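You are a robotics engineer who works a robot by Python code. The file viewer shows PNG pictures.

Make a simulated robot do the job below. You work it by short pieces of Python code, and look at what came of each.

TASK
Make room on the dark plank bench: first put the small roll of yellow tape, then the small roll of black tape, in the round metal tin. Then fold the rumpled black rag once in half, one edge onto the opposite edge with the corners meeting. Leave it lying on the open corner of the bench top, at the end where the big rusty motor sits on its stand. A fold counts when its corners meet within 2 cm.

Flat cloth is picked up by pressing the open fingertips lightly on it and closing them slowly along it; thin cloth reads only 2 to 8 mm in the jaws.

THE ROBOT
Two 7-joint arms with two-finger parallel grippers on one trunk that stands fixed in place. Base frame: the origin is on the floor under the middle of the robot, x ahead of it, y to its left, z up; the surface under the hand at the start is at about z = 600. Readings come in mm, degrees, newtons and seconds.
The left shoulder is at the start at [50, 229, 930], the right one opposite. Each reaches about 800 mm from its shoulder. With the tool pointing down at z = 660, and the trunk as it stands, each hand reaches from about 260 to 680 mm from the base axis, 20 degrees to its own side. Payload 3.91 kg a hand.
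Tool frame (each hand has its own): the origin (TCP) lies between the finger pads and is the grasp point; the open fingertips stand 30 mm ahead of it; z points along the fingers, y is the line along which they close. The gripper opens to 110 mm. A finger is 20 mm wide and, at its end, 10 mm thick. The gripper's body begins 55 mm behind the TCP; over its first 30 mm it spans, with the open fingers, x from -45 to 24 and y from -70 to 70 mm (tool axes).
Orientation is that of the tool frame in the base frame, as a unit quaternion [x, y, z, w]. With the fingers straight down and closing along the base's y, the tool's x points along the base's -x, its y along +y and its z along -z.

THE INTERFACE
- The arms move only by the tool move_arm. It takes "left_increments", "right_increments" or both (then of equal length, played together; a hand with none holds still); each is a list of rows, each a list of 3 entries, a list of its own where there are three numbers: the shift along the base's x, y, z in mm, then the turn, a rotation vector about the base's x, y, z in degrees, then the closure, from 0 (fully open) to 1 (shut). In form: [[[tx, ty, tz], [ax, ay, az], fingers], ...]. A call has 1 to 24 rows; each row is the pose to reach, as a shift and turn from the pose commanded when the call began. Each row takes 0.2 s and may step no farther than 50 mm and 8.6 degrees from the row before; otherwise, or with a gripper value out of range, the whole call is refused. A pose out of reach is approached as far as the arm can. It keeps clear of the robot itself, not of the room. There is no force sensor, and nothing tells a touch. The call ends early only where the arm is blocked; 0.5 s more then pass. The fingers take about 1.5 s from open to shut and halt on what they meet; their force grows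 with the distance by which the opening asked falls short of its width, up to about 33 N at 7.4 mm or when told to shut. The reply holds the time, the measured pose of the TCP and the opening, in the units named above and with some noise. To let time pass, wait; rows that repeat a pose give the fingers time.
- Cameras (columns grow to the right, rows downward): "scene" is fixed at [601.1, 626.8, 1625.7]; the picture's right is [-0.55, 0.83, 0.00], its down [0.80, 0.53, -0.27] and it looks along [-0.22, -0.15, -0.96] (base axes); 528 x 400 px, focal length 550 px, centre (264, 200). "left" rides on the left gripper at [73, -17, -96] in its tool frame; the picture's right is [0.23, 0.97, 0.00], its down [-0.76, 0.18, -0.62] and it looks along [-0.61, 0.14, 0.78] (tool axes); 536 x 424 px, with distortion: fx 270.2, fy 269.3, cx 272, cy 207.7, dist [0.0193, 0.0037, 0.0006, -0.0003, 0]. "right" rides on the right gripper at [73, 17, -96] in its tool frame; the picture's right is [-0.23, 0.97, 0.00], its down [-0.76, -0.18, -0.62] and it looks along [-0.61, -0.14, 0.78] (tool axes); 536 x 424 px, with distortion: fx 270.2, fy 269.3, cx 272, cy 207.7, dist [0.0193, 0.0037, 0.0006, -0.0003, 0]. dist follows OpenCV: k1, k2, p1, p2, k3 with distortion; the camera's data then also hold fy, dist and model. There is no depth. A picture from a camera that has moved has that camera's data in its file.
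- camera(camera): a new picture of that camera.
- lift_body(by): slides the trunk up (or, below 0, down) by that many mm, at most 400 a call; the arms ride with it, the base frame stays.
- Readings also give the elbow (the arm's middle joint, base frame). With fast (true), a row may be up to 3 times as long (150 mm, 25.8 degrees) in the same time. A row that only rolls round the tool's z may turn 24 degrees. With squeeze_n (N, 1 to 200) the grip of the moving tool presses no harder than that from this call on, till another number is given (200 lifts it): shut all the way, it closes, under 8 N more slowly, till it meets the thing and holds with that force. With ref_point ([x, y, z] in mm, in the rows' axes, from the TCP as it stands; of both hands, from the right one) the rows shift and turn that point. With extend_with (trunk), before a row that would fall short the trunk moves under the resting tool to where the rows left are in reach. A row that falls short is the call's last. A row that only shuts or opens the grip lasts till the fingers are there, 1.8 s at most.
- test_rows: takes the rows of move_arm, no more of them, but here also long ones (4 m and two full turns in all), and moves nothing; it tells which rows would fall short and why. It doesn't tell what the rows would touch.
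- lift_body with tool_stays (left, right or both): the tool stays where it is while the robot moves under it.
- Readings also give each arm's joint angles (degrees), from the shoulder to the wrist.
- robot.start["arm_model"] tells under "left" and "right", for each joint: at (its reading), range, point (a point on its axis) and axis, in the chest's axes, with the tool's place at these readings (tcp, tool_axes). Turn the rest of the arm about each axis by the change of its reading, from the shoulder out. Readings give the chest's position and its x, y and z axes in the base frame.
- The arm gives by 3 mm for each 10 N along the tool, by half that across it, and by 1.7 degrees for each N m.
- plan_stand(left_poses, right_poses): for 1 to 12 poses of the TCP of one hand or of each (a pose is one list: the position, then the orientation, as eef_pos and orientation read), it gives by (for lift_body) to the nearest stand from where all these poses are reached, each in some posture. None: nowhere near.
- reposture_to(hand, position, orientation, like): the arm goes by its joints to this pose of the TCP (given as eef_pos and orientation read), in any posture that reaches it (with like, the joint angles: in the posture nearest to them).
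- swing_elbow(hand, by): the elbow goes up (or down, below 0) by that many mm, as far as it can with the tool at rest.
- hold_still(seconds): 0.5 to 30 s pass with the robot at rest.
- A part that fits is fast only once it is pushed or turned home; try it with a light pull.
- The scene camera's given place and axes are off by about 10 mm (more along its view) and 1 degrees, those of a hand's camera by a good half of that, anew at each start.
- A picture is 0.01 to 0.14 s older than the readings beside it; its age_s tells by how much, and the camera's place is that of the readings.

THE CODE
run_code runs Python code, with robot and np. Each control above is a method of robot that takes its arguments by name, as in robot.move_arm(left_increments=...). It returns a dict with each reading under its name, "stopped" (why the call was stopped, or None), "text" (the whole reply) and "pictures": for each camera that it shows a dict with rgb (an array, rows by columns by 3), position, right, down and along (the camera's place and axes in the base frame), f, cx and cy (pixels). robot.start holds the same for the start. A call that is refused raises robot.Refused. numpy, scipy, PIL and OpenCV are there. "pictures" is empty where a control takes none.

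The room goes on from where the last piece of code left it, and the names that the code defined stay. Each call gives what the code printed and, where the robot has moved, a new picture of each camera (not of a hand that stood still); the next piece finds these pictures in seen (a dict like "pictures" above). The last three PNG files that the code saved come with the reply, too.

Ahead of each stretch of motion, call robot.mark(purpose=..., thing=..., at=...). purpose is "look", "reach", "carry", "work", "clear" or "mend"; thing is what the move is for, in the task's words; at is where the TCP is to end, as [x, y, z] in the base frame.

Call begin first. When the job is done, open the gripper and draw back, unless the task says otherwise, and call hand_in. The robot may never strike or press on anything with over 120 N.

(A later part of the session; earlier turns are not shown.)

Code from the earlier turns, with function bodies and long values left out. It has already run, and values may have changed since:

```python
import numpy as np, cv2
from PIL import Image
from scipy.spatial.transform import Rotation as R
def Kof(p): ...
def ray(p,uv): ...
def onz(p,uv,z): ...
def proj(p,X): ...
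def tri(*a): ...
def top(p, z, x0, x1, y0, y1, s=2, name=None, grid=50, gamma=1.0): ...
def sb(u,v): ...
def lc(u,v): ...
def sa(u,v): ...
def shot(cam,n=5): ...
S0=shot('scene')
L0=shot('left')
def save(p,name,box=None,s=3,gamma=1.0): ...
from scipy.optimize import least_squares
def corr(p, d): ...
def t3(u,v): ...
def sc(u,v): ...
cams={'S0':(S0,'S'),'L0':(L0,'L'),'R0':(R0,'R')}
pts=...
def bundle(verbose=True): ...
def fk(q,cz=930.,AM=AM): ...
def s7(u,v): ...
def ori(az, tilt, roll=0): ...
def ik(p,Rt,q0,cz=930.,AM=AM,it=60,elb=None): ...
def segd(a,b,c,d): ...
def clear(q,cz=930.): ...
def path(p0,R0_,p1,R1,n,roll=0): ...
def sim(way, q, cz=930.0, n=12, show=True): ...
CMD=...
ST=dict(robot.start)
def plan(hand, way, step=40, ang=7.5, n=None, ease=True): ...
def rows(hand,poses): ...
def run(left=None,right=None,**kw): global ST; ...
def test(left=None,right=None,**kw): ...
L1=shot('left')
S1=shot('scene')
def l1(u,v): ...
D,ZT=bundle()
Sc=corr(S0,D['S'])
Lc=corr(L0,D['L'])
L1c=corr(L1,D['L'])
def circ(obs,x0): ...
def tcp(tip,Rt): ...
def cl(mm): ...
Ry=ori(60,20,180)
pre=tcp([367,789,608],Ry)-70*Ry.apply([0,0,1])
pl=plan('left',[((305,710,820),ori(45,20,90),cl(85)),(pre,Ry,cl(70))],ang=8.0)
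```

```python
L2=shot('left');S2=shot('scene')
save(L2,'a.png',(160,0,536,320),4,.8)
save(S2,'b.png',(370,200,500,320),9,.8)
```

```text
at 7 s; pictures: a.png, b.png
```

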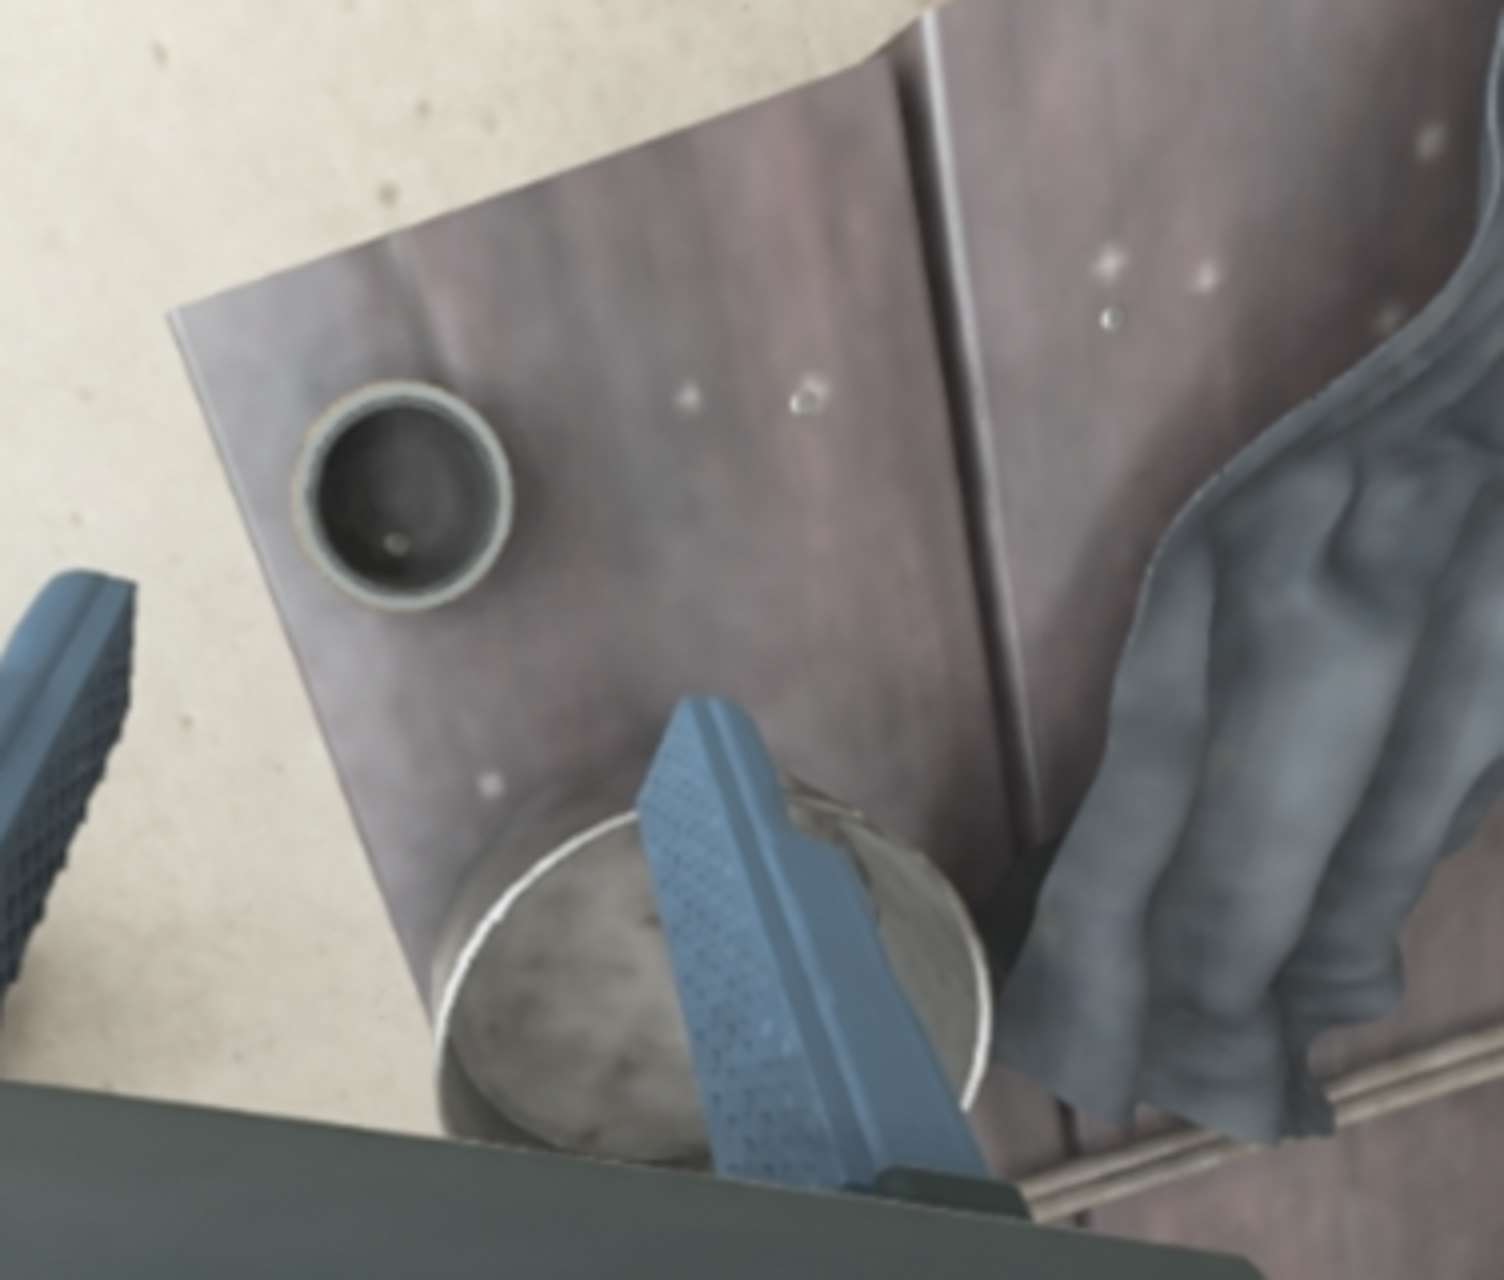

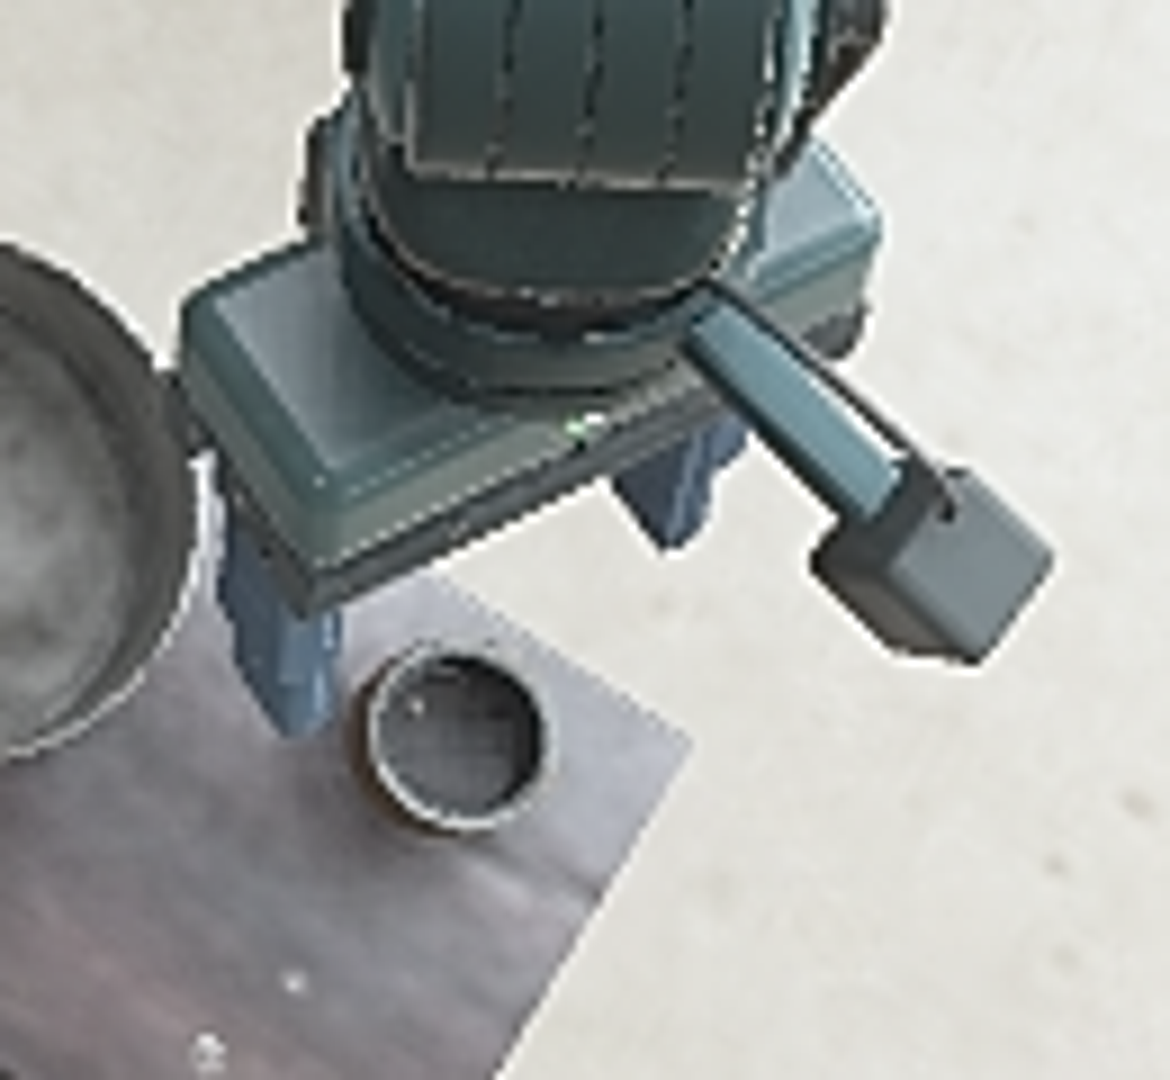

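```python
def l2(u,v): return (160+u/4-.5,v/4-.5)
cams['L2']=(L2,'L')
for n,uv in dict(corner=(172,313),gap=(930,13),d5=(688,397),d6=(807,398),d7=(1206,275),d8=(1112,318),d9=(1108,263),ytop=(403,496)).items(): pts[n][1]['L2']=l2(*uv)
pts['d10']=(1,{'L1':l1(1138,358),'L2':l2(489,784)})
D,ZT=bundle()
Sc=corr(S0,D['S']);Lc=corr(L0,D['L']);L1c=corr(L1,D['L']);L2c=corr(L2,D['L'])
print('tin',circ([(Sc,sb(*a)) for a in [(436,390),(795,390),(615,213),(615,570),(487,518),(742,265)]]+[(L1c,l1(*a)) for a in [(700,320),(1123,360),(880,134),(950,543),(790,490),(1040,195)]]+[(L2c,l2(*a)) for a in [(440,1050),(497,912),(635,817),(986,1020)]],[387,674,640,52]))
print('roll',circ([(L2c,l2(*a)) for a in [(291,496),(515,496),(403,379),(403,612)]]+[(L1c,l1(*a)) for a in [(1212,540),(1343,530),(1277,480),(1277,590)]],[365,786,622,18]))
Rm=R.from_quat(ST['left_orientation']);pm=np.array(ST['left_eef_pos'])
for y in (-35,35):
    for x in (10,-10):
        print(x,y,(proj(L2c,pm+Rm.apply([x,y,30]))[0]+.5-[160,0])*4)
```

```text
{'S': array([-1.37,  5.04,  9.64, -0.91, -0.82, -0.25]), 'L': array([ 7.32, -0.49, -2.34, -0.11, -0.14,  0.08]), 'R': array([-0.97, -1.06,  0.07,  0.31, -0.14,  0.07])} z 604.0 cost 11.63233508703474
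d2 [442.2 163.8 604.1] {'S0': [-0.2, 0.3], 'R0': [-0.1, -0.2]}
d3 [502.1 159.6 603.9] {'S0': [-0.1, -0.1], 'R0': [0.1, -0.0]}
d4 [598.3 159.5 604. ] {'S0': [-0.3, -0.1], 'R0': [0.3, 0.1], 'L0': [0.0, -0.3]}
corner [335.8 831.2 603.8] {'S0': [-0.3, 0.4], 'L0': [0.5, -0.3], 'L1': [-0.4, 0.5], 'L2': [-0.1, 0.2]}
gap [475.8 835.4 603.9] {'S0': [-0.2, 0.1], 'L0': [0.2, 0.3], 'L1': [-0.3, 0.4], 'L2': [-0.2, 0.0]}
d5 [422.  789.3 604. ] {'S0': [0.1, -0.2], 'L0': [-0.1, -0.2], 'L1': [0.0, 0.1], 'L2': [0.1, -0.1]}
d6 [443.7 782.2 604.2] {'S0': [0.0, -0.3], 'L0': [-0.3, 0.3], 'L1': [0.1, -0.5], 'L2': [0.0, -0.2]}
d7 [520.2 779.3 604. ] {'S0': [0.1, -0.2], 'L0': [-0.2, -0.2], 'L1': [0.3, -0.1], 'L2': [0.1, -0.0]}
ball [418.6 562.8 605.4] {'S0': [-0.1, 0.0], 'L0': [0.1, -0.0]}
shaft [307.5 467.1 862.8] {'S0': [-0.2, 0.0], 'L0': [0.1, -0.0]}
rod [314.7 578.4 608.1] {'S0': [0.3, -0.1], 'L0': [-0.2, 0.1]}
h1 [553.6 260.2 676.2] {'S0': [0.8, -0.0], 'L0': [-0.3, -0.1], 'R0': [0.0, 0.3]}
h2 [559.  242.7 673.4] {'S0': [-0.0, -0.2], 'L0': [0.4, 0.8], 'R0': [-0.3, -0.2]}
d8 [501.9 777.6 604.1] {'S0': [-0.0, 0.3], 'L1': [-0.2, 0.1], 'L2': [-0.2, 0.0]}
d9 [502.6 787.1 603.9] {'S0': [-0.2, -0.3], 'L1': [0.6, -0.0], 'L2': [0.2, 0.0]}
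f1 [434.  603.9 604.1] {'S0': [-0.2, 0.2], 'L1': [0.2, -0.1]}
f2 [441.5 612.2 604.1] {'S0': [0.0, 0.2], 'L1': [0.0, -0.1]}
knot1 [441.8 584.1 612.5] {'S0': [0.7, 0.3], 'L1': [-0.3, -0.1]}
knot2 [624.5 590.8 611.9] {'S0': [-0.1, -0.0], 'L1': [0.1, 0.0]}
ytop [364.7 789.7 621.8] {'S0': [0.5, -0.3], 'L0': [-0.4, 0.1], 'L1': [0.3, 0.0], 'L2': [0.1, 0.0]}
d10 [363.6 728.7 604. ] {'L1': [-0.0, 0.0], 'L2': [-0.0, -0.0]}
tin (array([387.4, 675. , 643.2,  53.1]), array([-0.9,  0.8, -0.4,  0.9,  1.5,  1.4, -0.5,  0.2, -0. , -0.9, -0.2,
        0.4, -0.7, -0.7, -1.1,  0.2]))
roll (array([364.7, 789.1, 622.9,  19.3]), array([ 0.4,  0.2,  0.2,  0.1, -0.1, -0.4, -0.1, -0.2]))
10 -35 [149.19046491 571.98711165]
-10 -35 [141.26469441 703.34127056]
10 35 [671.66447044 680.30324192]
-10 35 [624.04784509 795.08436691]
at 7 s; pictures: none, as the robot has not moved
```

```python
gp=tcp([365.7,791,610],Ry)
pl=plan('left',[(gp,Ry,cl(62))],step=25)
pl.append((gp,Ry,1.0))
robot.mark(purpose='reach',thing='small roll of yellow tape',at=gp.round().tolist())
r=run(pl,squeeze_n=15)
```

```text
left [360.6, 781.4, 638.8] err [ 0.  -0.7  0.6] 0.4 open 38.0 q [44.0, 79.3, -55.2, 44.2, 83.9, -58.8, -154.8] elb [110.1, 530.6, 884.6]
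t 10.1 stopped None chest [-0.5, 0.5, 930.1]
at 10 s; pictures: scene, left
```

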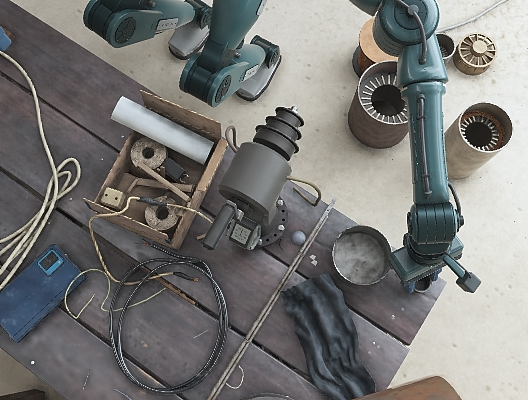

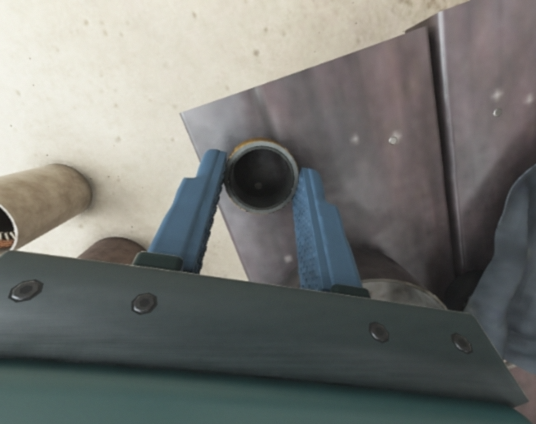

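```python
TIN=np.array([387.4,675.])
u60=np.array([.5,.866])
dst=tcp([*(TIN+20*u60),613],Ry)
pl=plan('left',[(gp+[0,-3,45],None,None),((gp+dst)/2+[0,0,66],None,None),(dst+[0,0,55],None,None),(dst+[0,0,15],None,None)],step=28)
pl+= [(dst+[0,0,5],Ry,1.),(dst,Ry,1.)]
robot.mark(purpose='carry',thing='small roll of yellow tape',at=dst.round().tolist())
r=run(pl)
```

```text
left [392.7, 684.1, 644.9] err [0.4 0.7 3.7] 0.3 open 38.0 q [40.5, 85.3, -56.6, 72.3, 75.0, -60.3, -127.9] elb [86.5, 536.3, 906.6]
t 12.5 stopped None chest [-0.7, 0.2, 930.2]
at 13 s; pictures: scene, left
```

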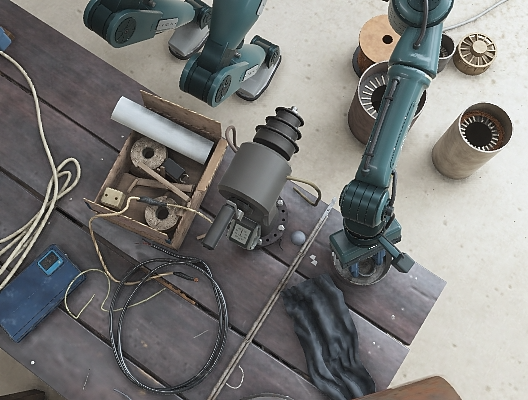

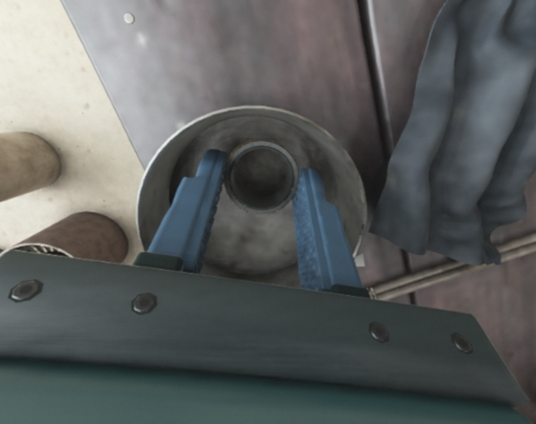

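```python
robot.mark(purpose='clear',thing='small roll of yellow tape',at=(dst+[-25,-20,110]).round().tolist())
CMD['left'][2]=cl(47)
pl=[(dst+[0,0,3],Ry,1.0)]
pl=[(dst,Ry,cl(47))]+plan('left',[(dst+[-3,-5,50],None,None),(dst+[-25,-20,110],None,cl(60))],step=30)
r=run(pl)
L3=shot('left')
pl=plan('right',[((385,-215,940),ori(-10,0),0)])
test(right=pl)
robot.mark(purpose='look',thing='small roll of black tape',at=[385,-215,940])
r=run(right=pl)
```

```text
left [367.2, 662.4, 750.8] err [-0.1 -1.  -0.4] 0.3 open 60.3 q [45.0, 97.3, -51.1, 86.7, 79.0, -72.1, -125.6] elb [41.5, 539.3, 954.2]
t 15.0 stopped None chest [-0.5, 0.5, 930.1]
every row is in reach
right [385.4, -215.1, 939.2] err [ 0.4 -0.1 -0.8] 0.3 open 110.2 q [119.0, 50.9, -87.6, 108.1, -64.0, 107.0, -108.3] elb [233.6, -455.9, 1031.5]
t 17.1 stopped None chest [-0.5, 0.5, 929.9]
at 17 s; pictures: scene, right, left
```

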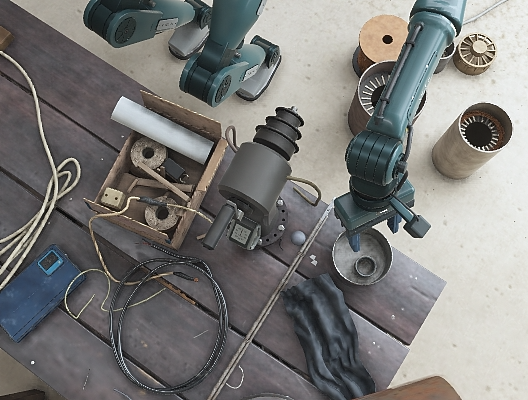

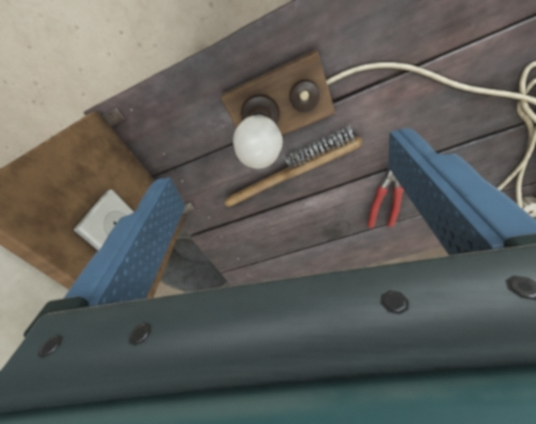

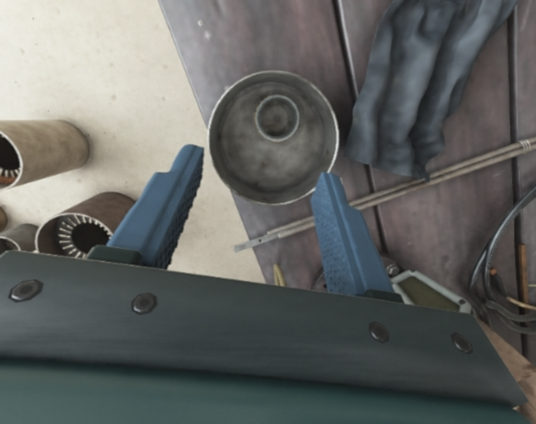

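```python
R1=shot('right');S3=shot('scene',8)
save(R1,'a.png',(0,0,536,310),3,.6)
save(S3,'b.png',(80,80,240,260),8,.6)
save(L0,'c.png',(130,90,290,260),8,.6)
```

```text
at 17 s; pictures: a.png, b.png, c.png
```

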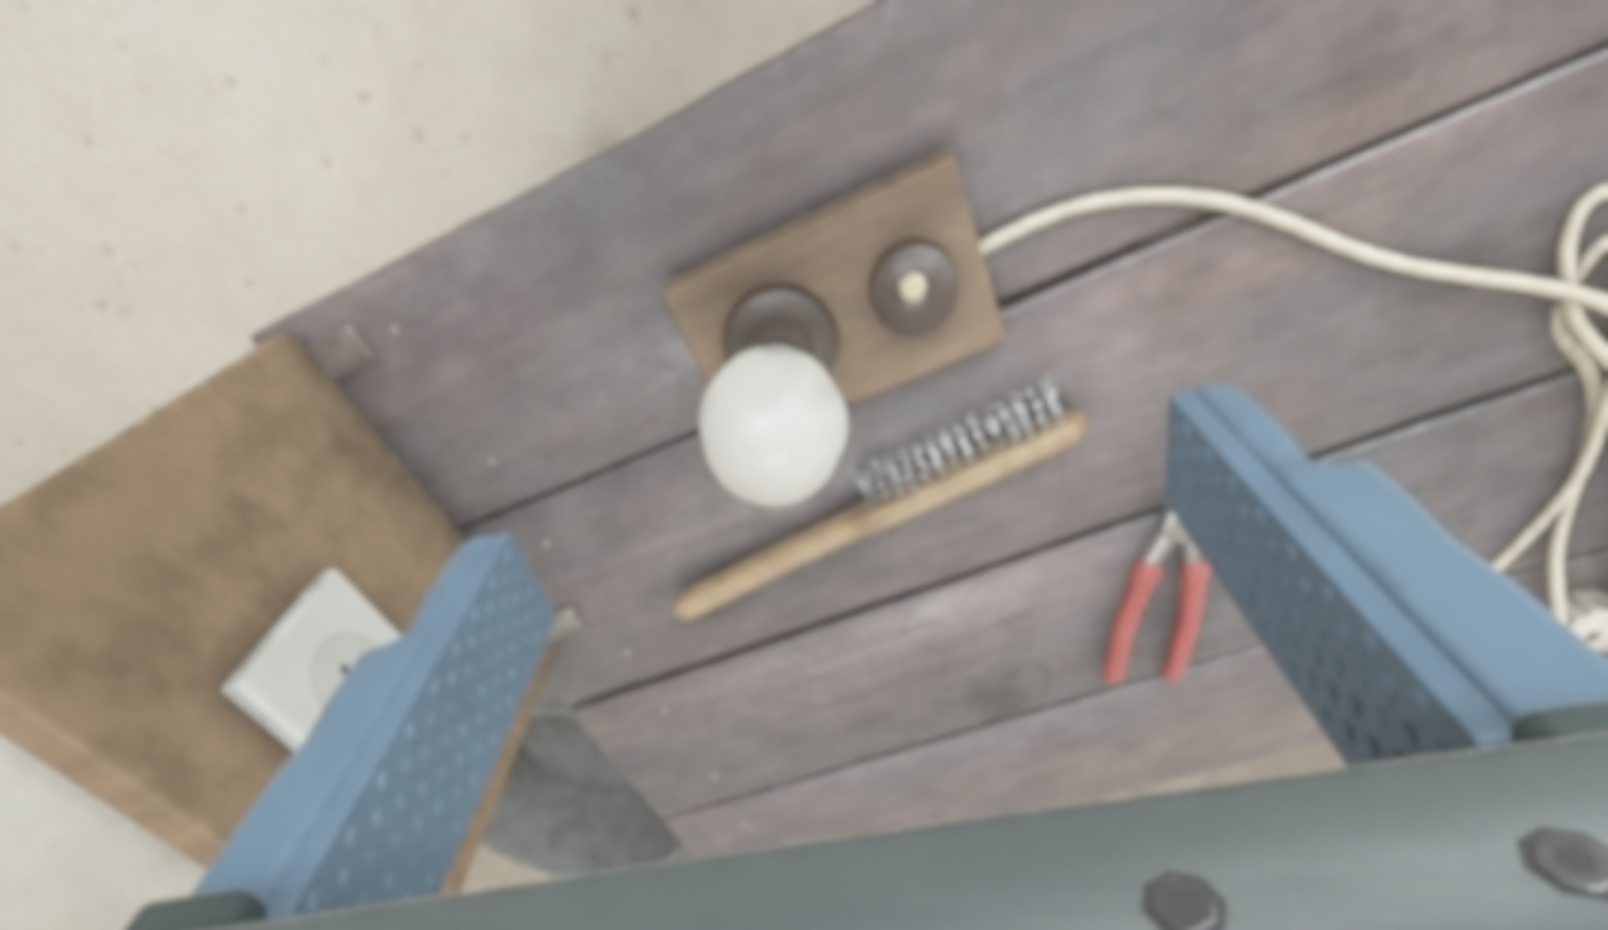

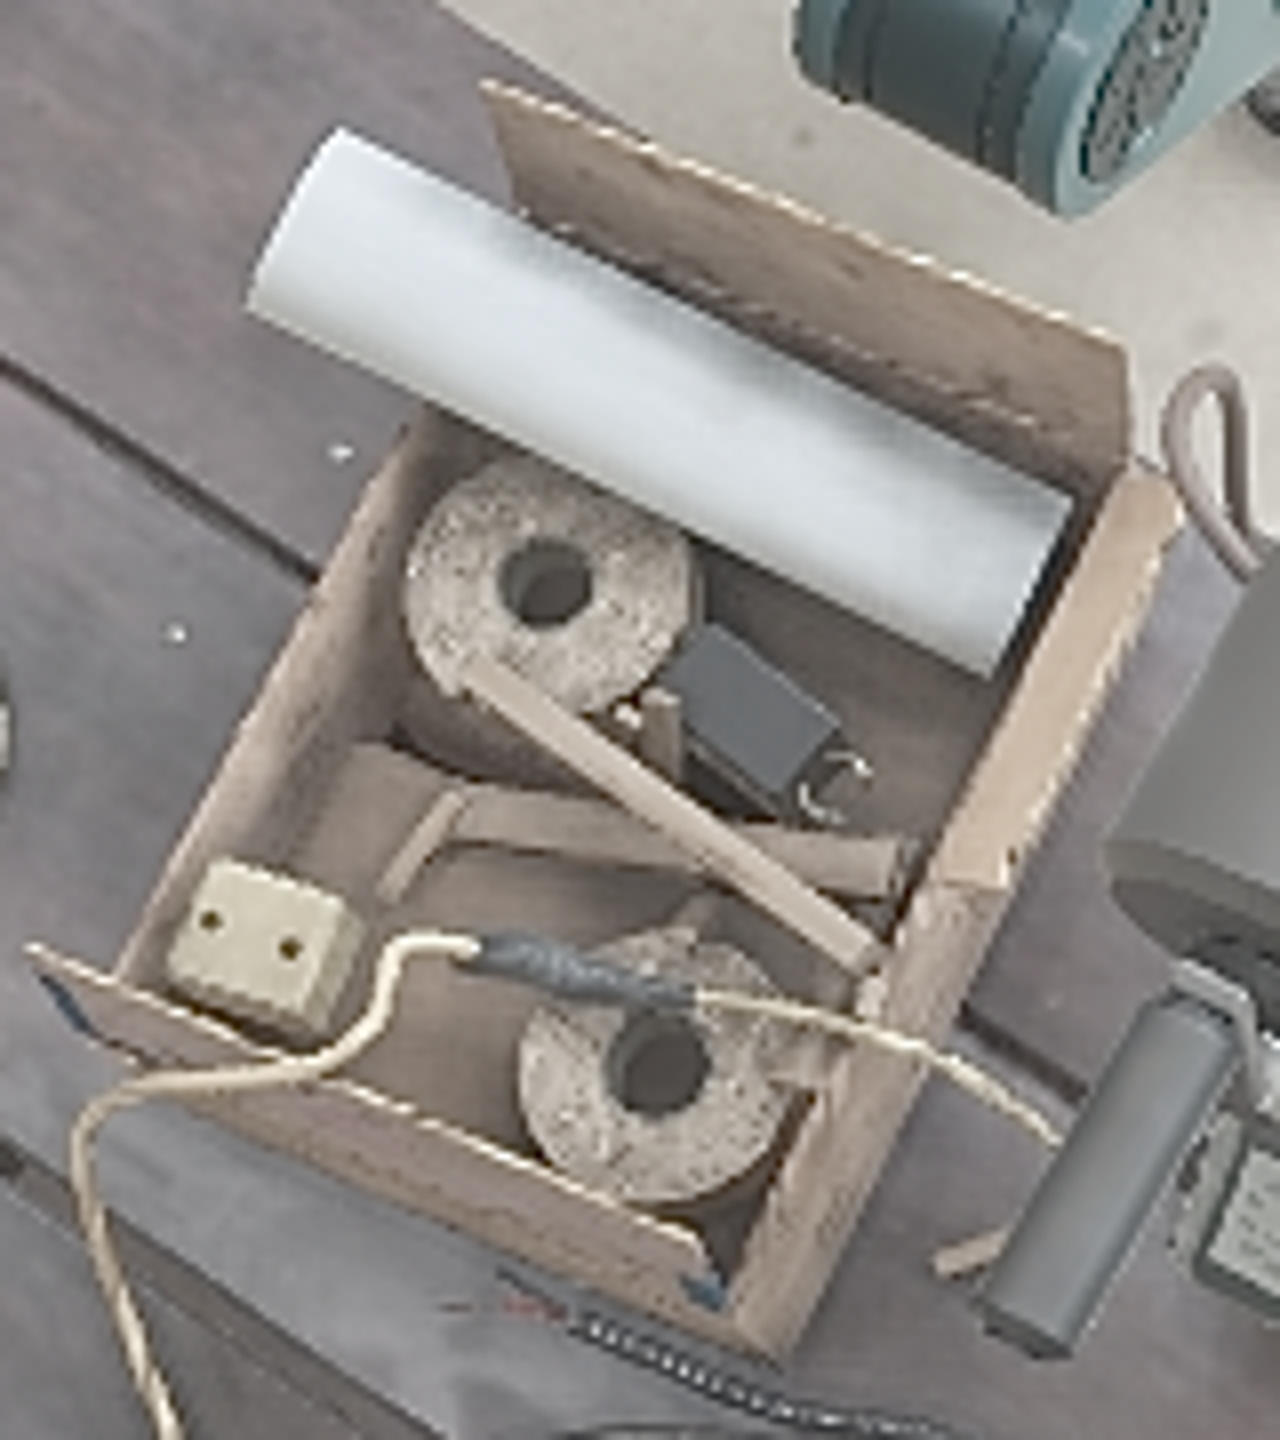

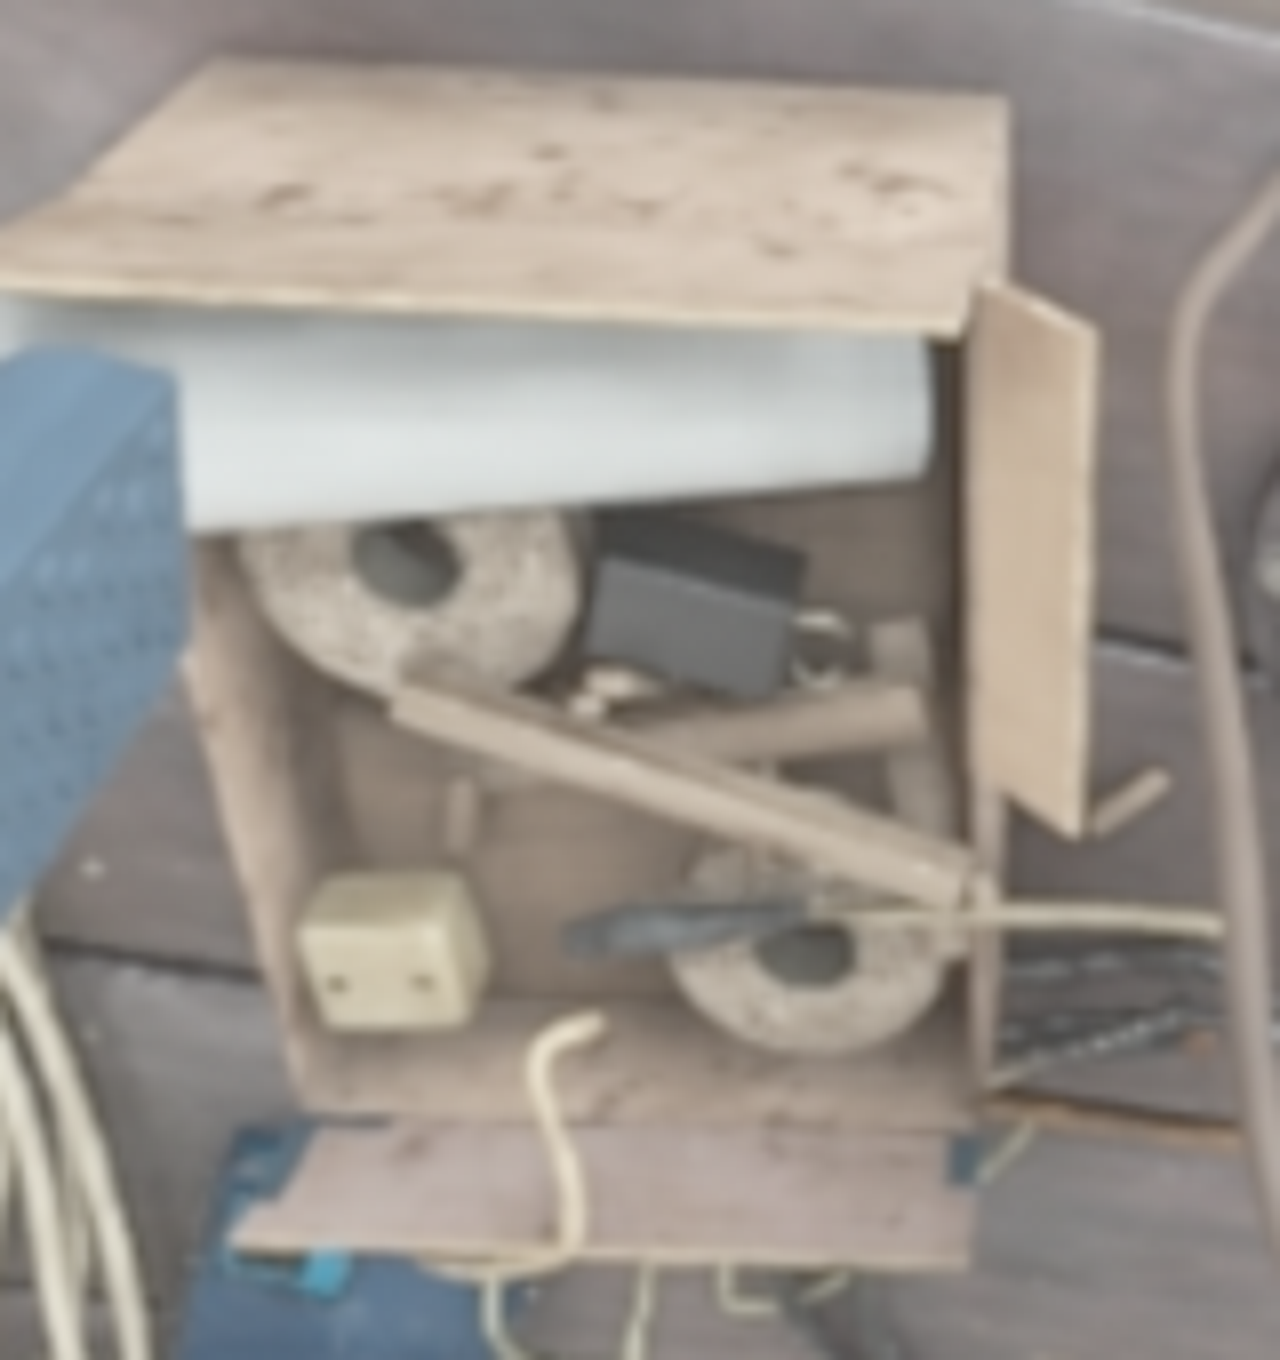

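```python
L3=shot('left',8)
save(L3,'a.png',(190,0,536,330),4,.7)
save(L2,'b.png',(380,0,536,300),5,.6)
save(S3,'c.png',None,3,.6)
```

```text
at 17 s; pictures: a.png, b.png, c.png
```

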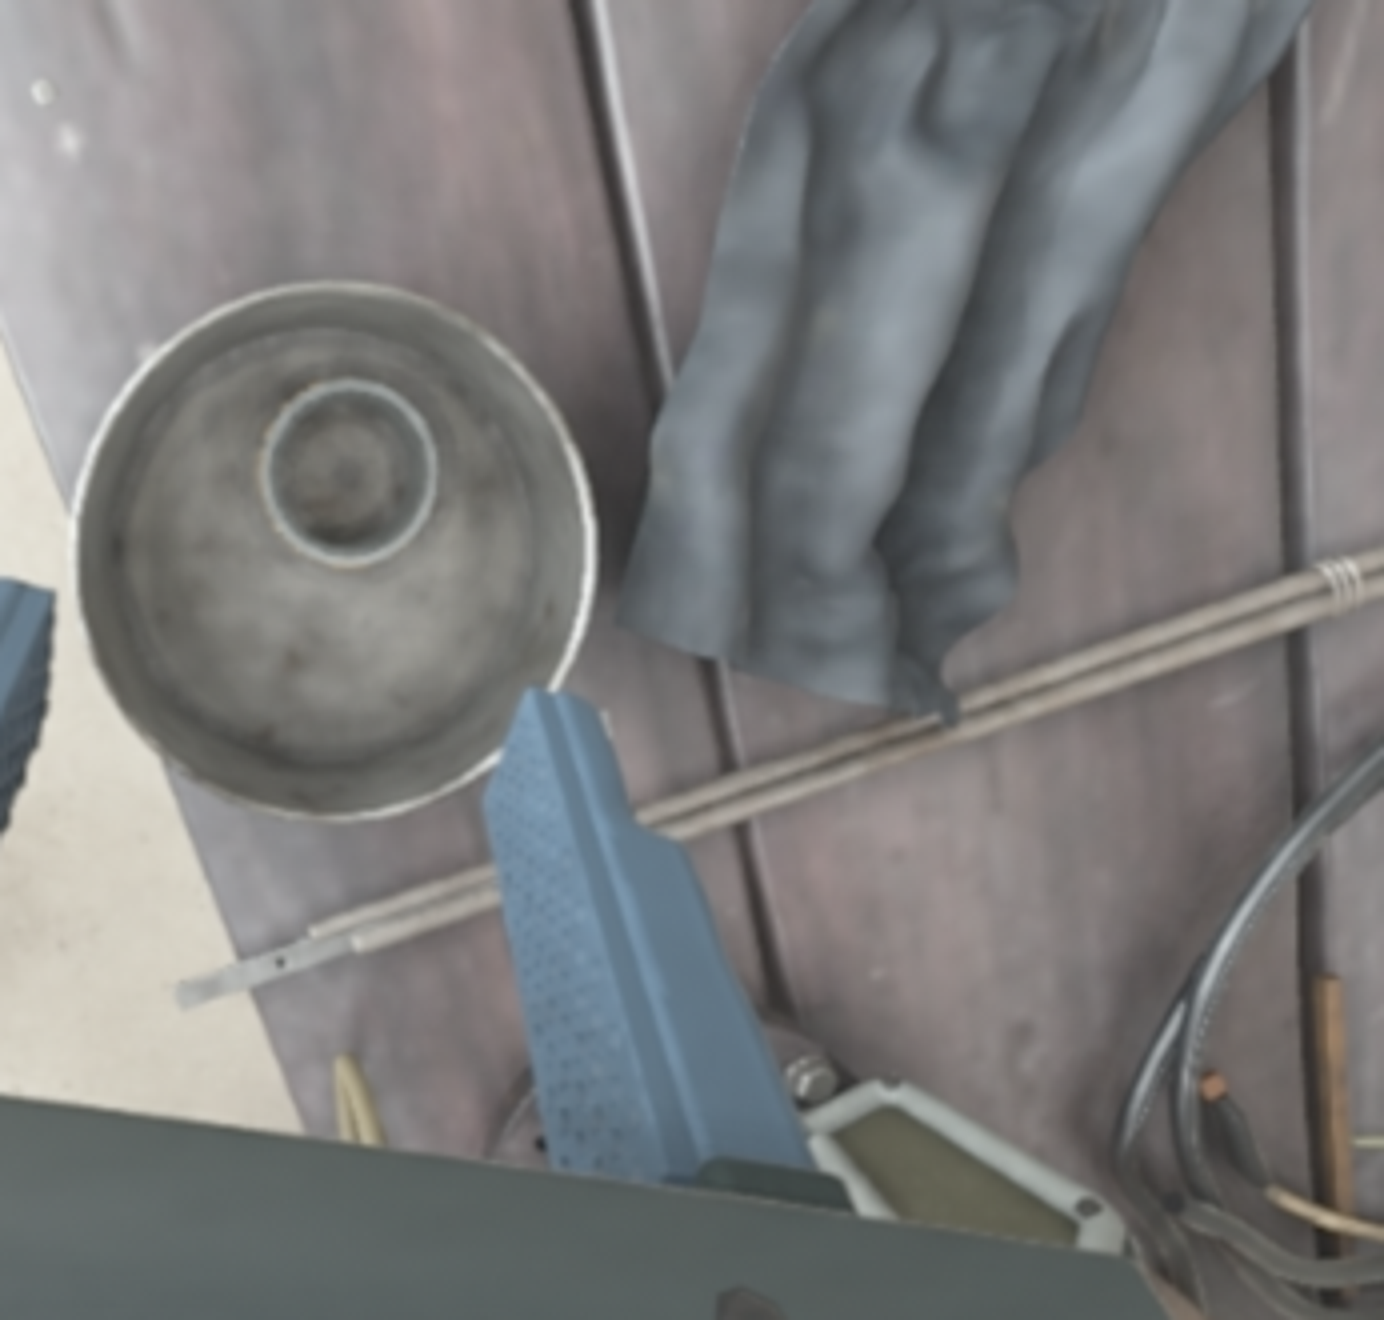

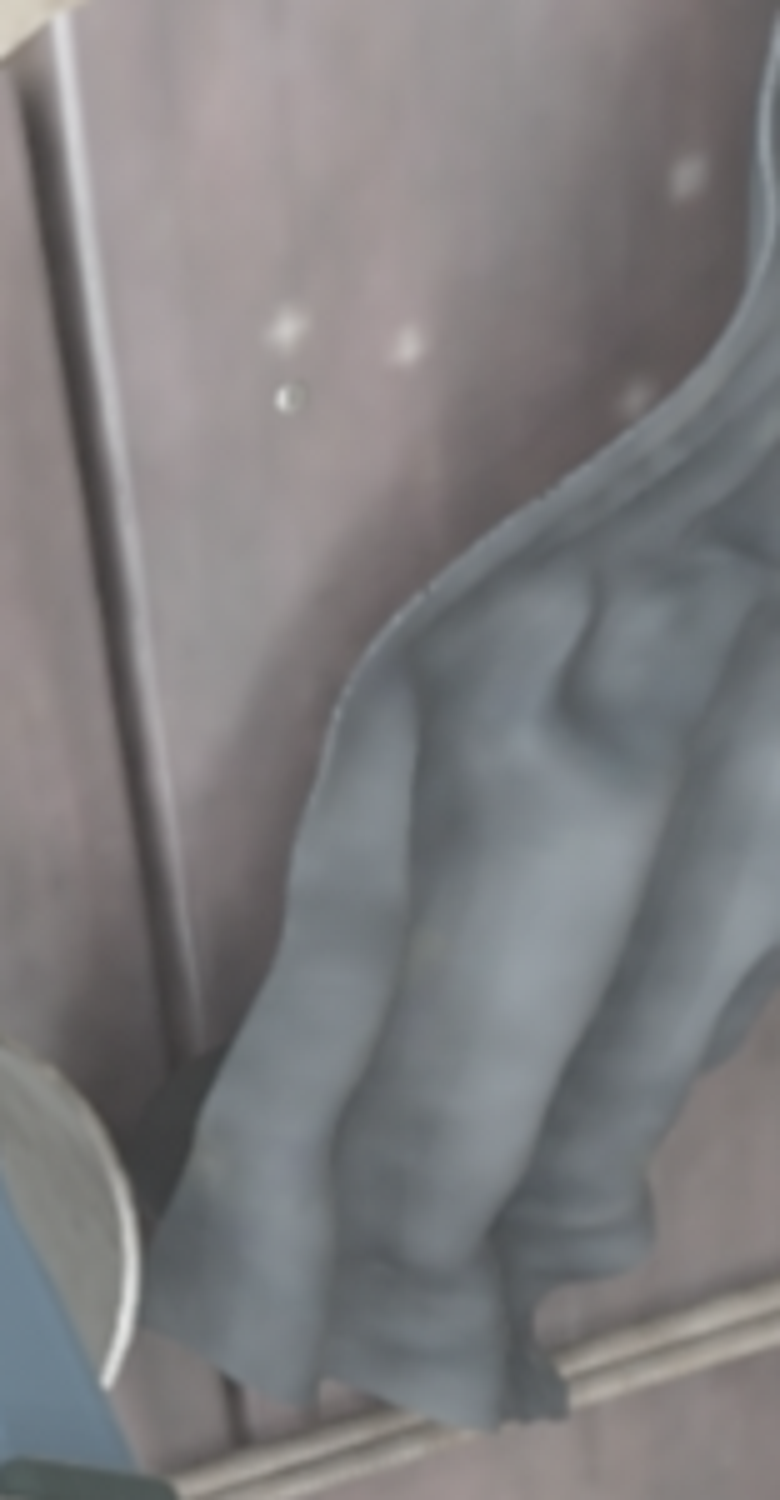

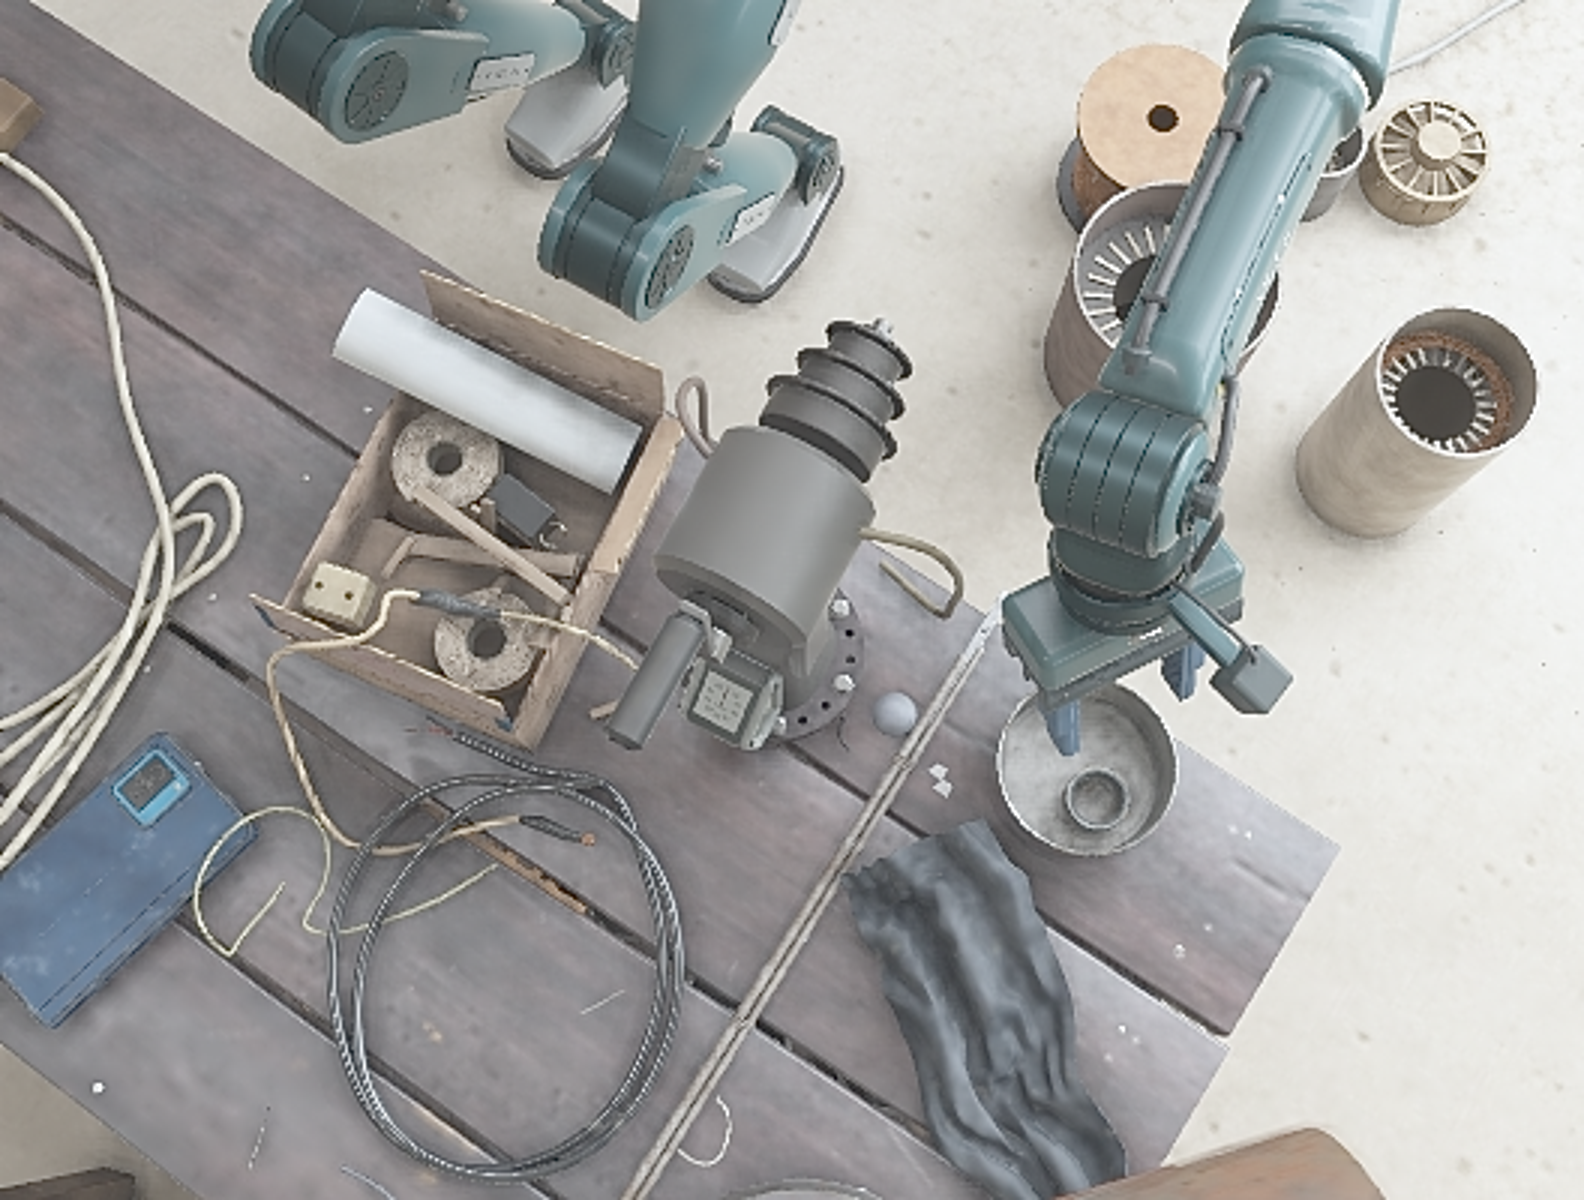

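```python
L3c=corr(L3,D['L'])
def l2b(u,v): return (380+u/5-.5,v/5-.5)
def l3(u,v): return (190+u/4-.5,v/4-.5)
for z in (604,615):
    print(z,[onz(L2c,l2b(*a),z).round(0).tolist() for a in [(222,1045),(190,1058),(160,1085),(140,1120),(128,1160)]])
a=L2['rgb'][190:300,380:460]; a=np.clip((a-15)/90,0,1)*255
Image.fromarray(a.astype(np.uint8)).resize((960,1320),Image.BICUBIC).save('a.png')
print('c1',tri((Sc,sb(405,497)),(L3c,l3(617,622)),(L2c,l2b(140,1322))))
print('c2',tri((Sc,sb(127,612)),(L3c,l3(955,722)),(L2c,l2b(567,1415)),(L1c,l1(425,436))))
print('ridge',tri((L3c,l3(885,708)),(L2c,l2b(497,1430))))
print('ridge0',tri((L3c,l3(725,658)),(L2c,l2b(310,1402))))
print('edge',tri((L3c,l3(652,440)),(Sc,sb(495,612))))
print('edge2',tri((L3c,l3(755,100)),(L2c,l2b(337,715))))
print('bump',tri((L3c,l3(925,115)),(L2c,l2b(560,700))))
print('edge3',tri((L3c,l3(1017,590)),(L2c,l2b(652,1255)),(Sc,sb(165,718))))
top(L3c,625,400,680,560,840,5,'b.png',gamma=.7)
top(Sc,625,400,680,560,840,5,'c.png',gamma=.7)
```

```text
604 [[480.0, 676.0, 604.0], [474.0, 675.0, 604.0], [468.0, 672.0, 604.0], [463.0, 666.0, 604.0], [460.0, 659.0, 604.0]]
615 [[473.0, 682.0, 615.0], [468.0, 681.0, 615.0], [462.0, 678.0, 615.0], [458.0, 673.0, 615.0], [455.0, 666.0, 615.0]]
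c1 (array([446.8, 642.2, 626.5]), [0.4, 0.3, 0.2])
c2 (array([521. , 591.9, 621.6]), [0.2, 1.0, 0.7, 1.8])
ridge (array([499.4, 605.6, 634.5]), [0.1, 0.1])
ridge0 (array([462.7, 632. , 644.2]), [0.5, 0.5])
edge (array([460.9, 680.3, 632.5]), [1.7, 1.7])
edge2 (array([495.7, 733.2, 620.9]), [1.8, 1.8])
bump (array([534.6, 721.2, 612.9]), [1.0, 1.0])
edge3 (array([540.6, 618.1, 619.6]), [0.6, 0.6, 0.1])
at 17 s; pictures: a.png, b.png, c.png
```

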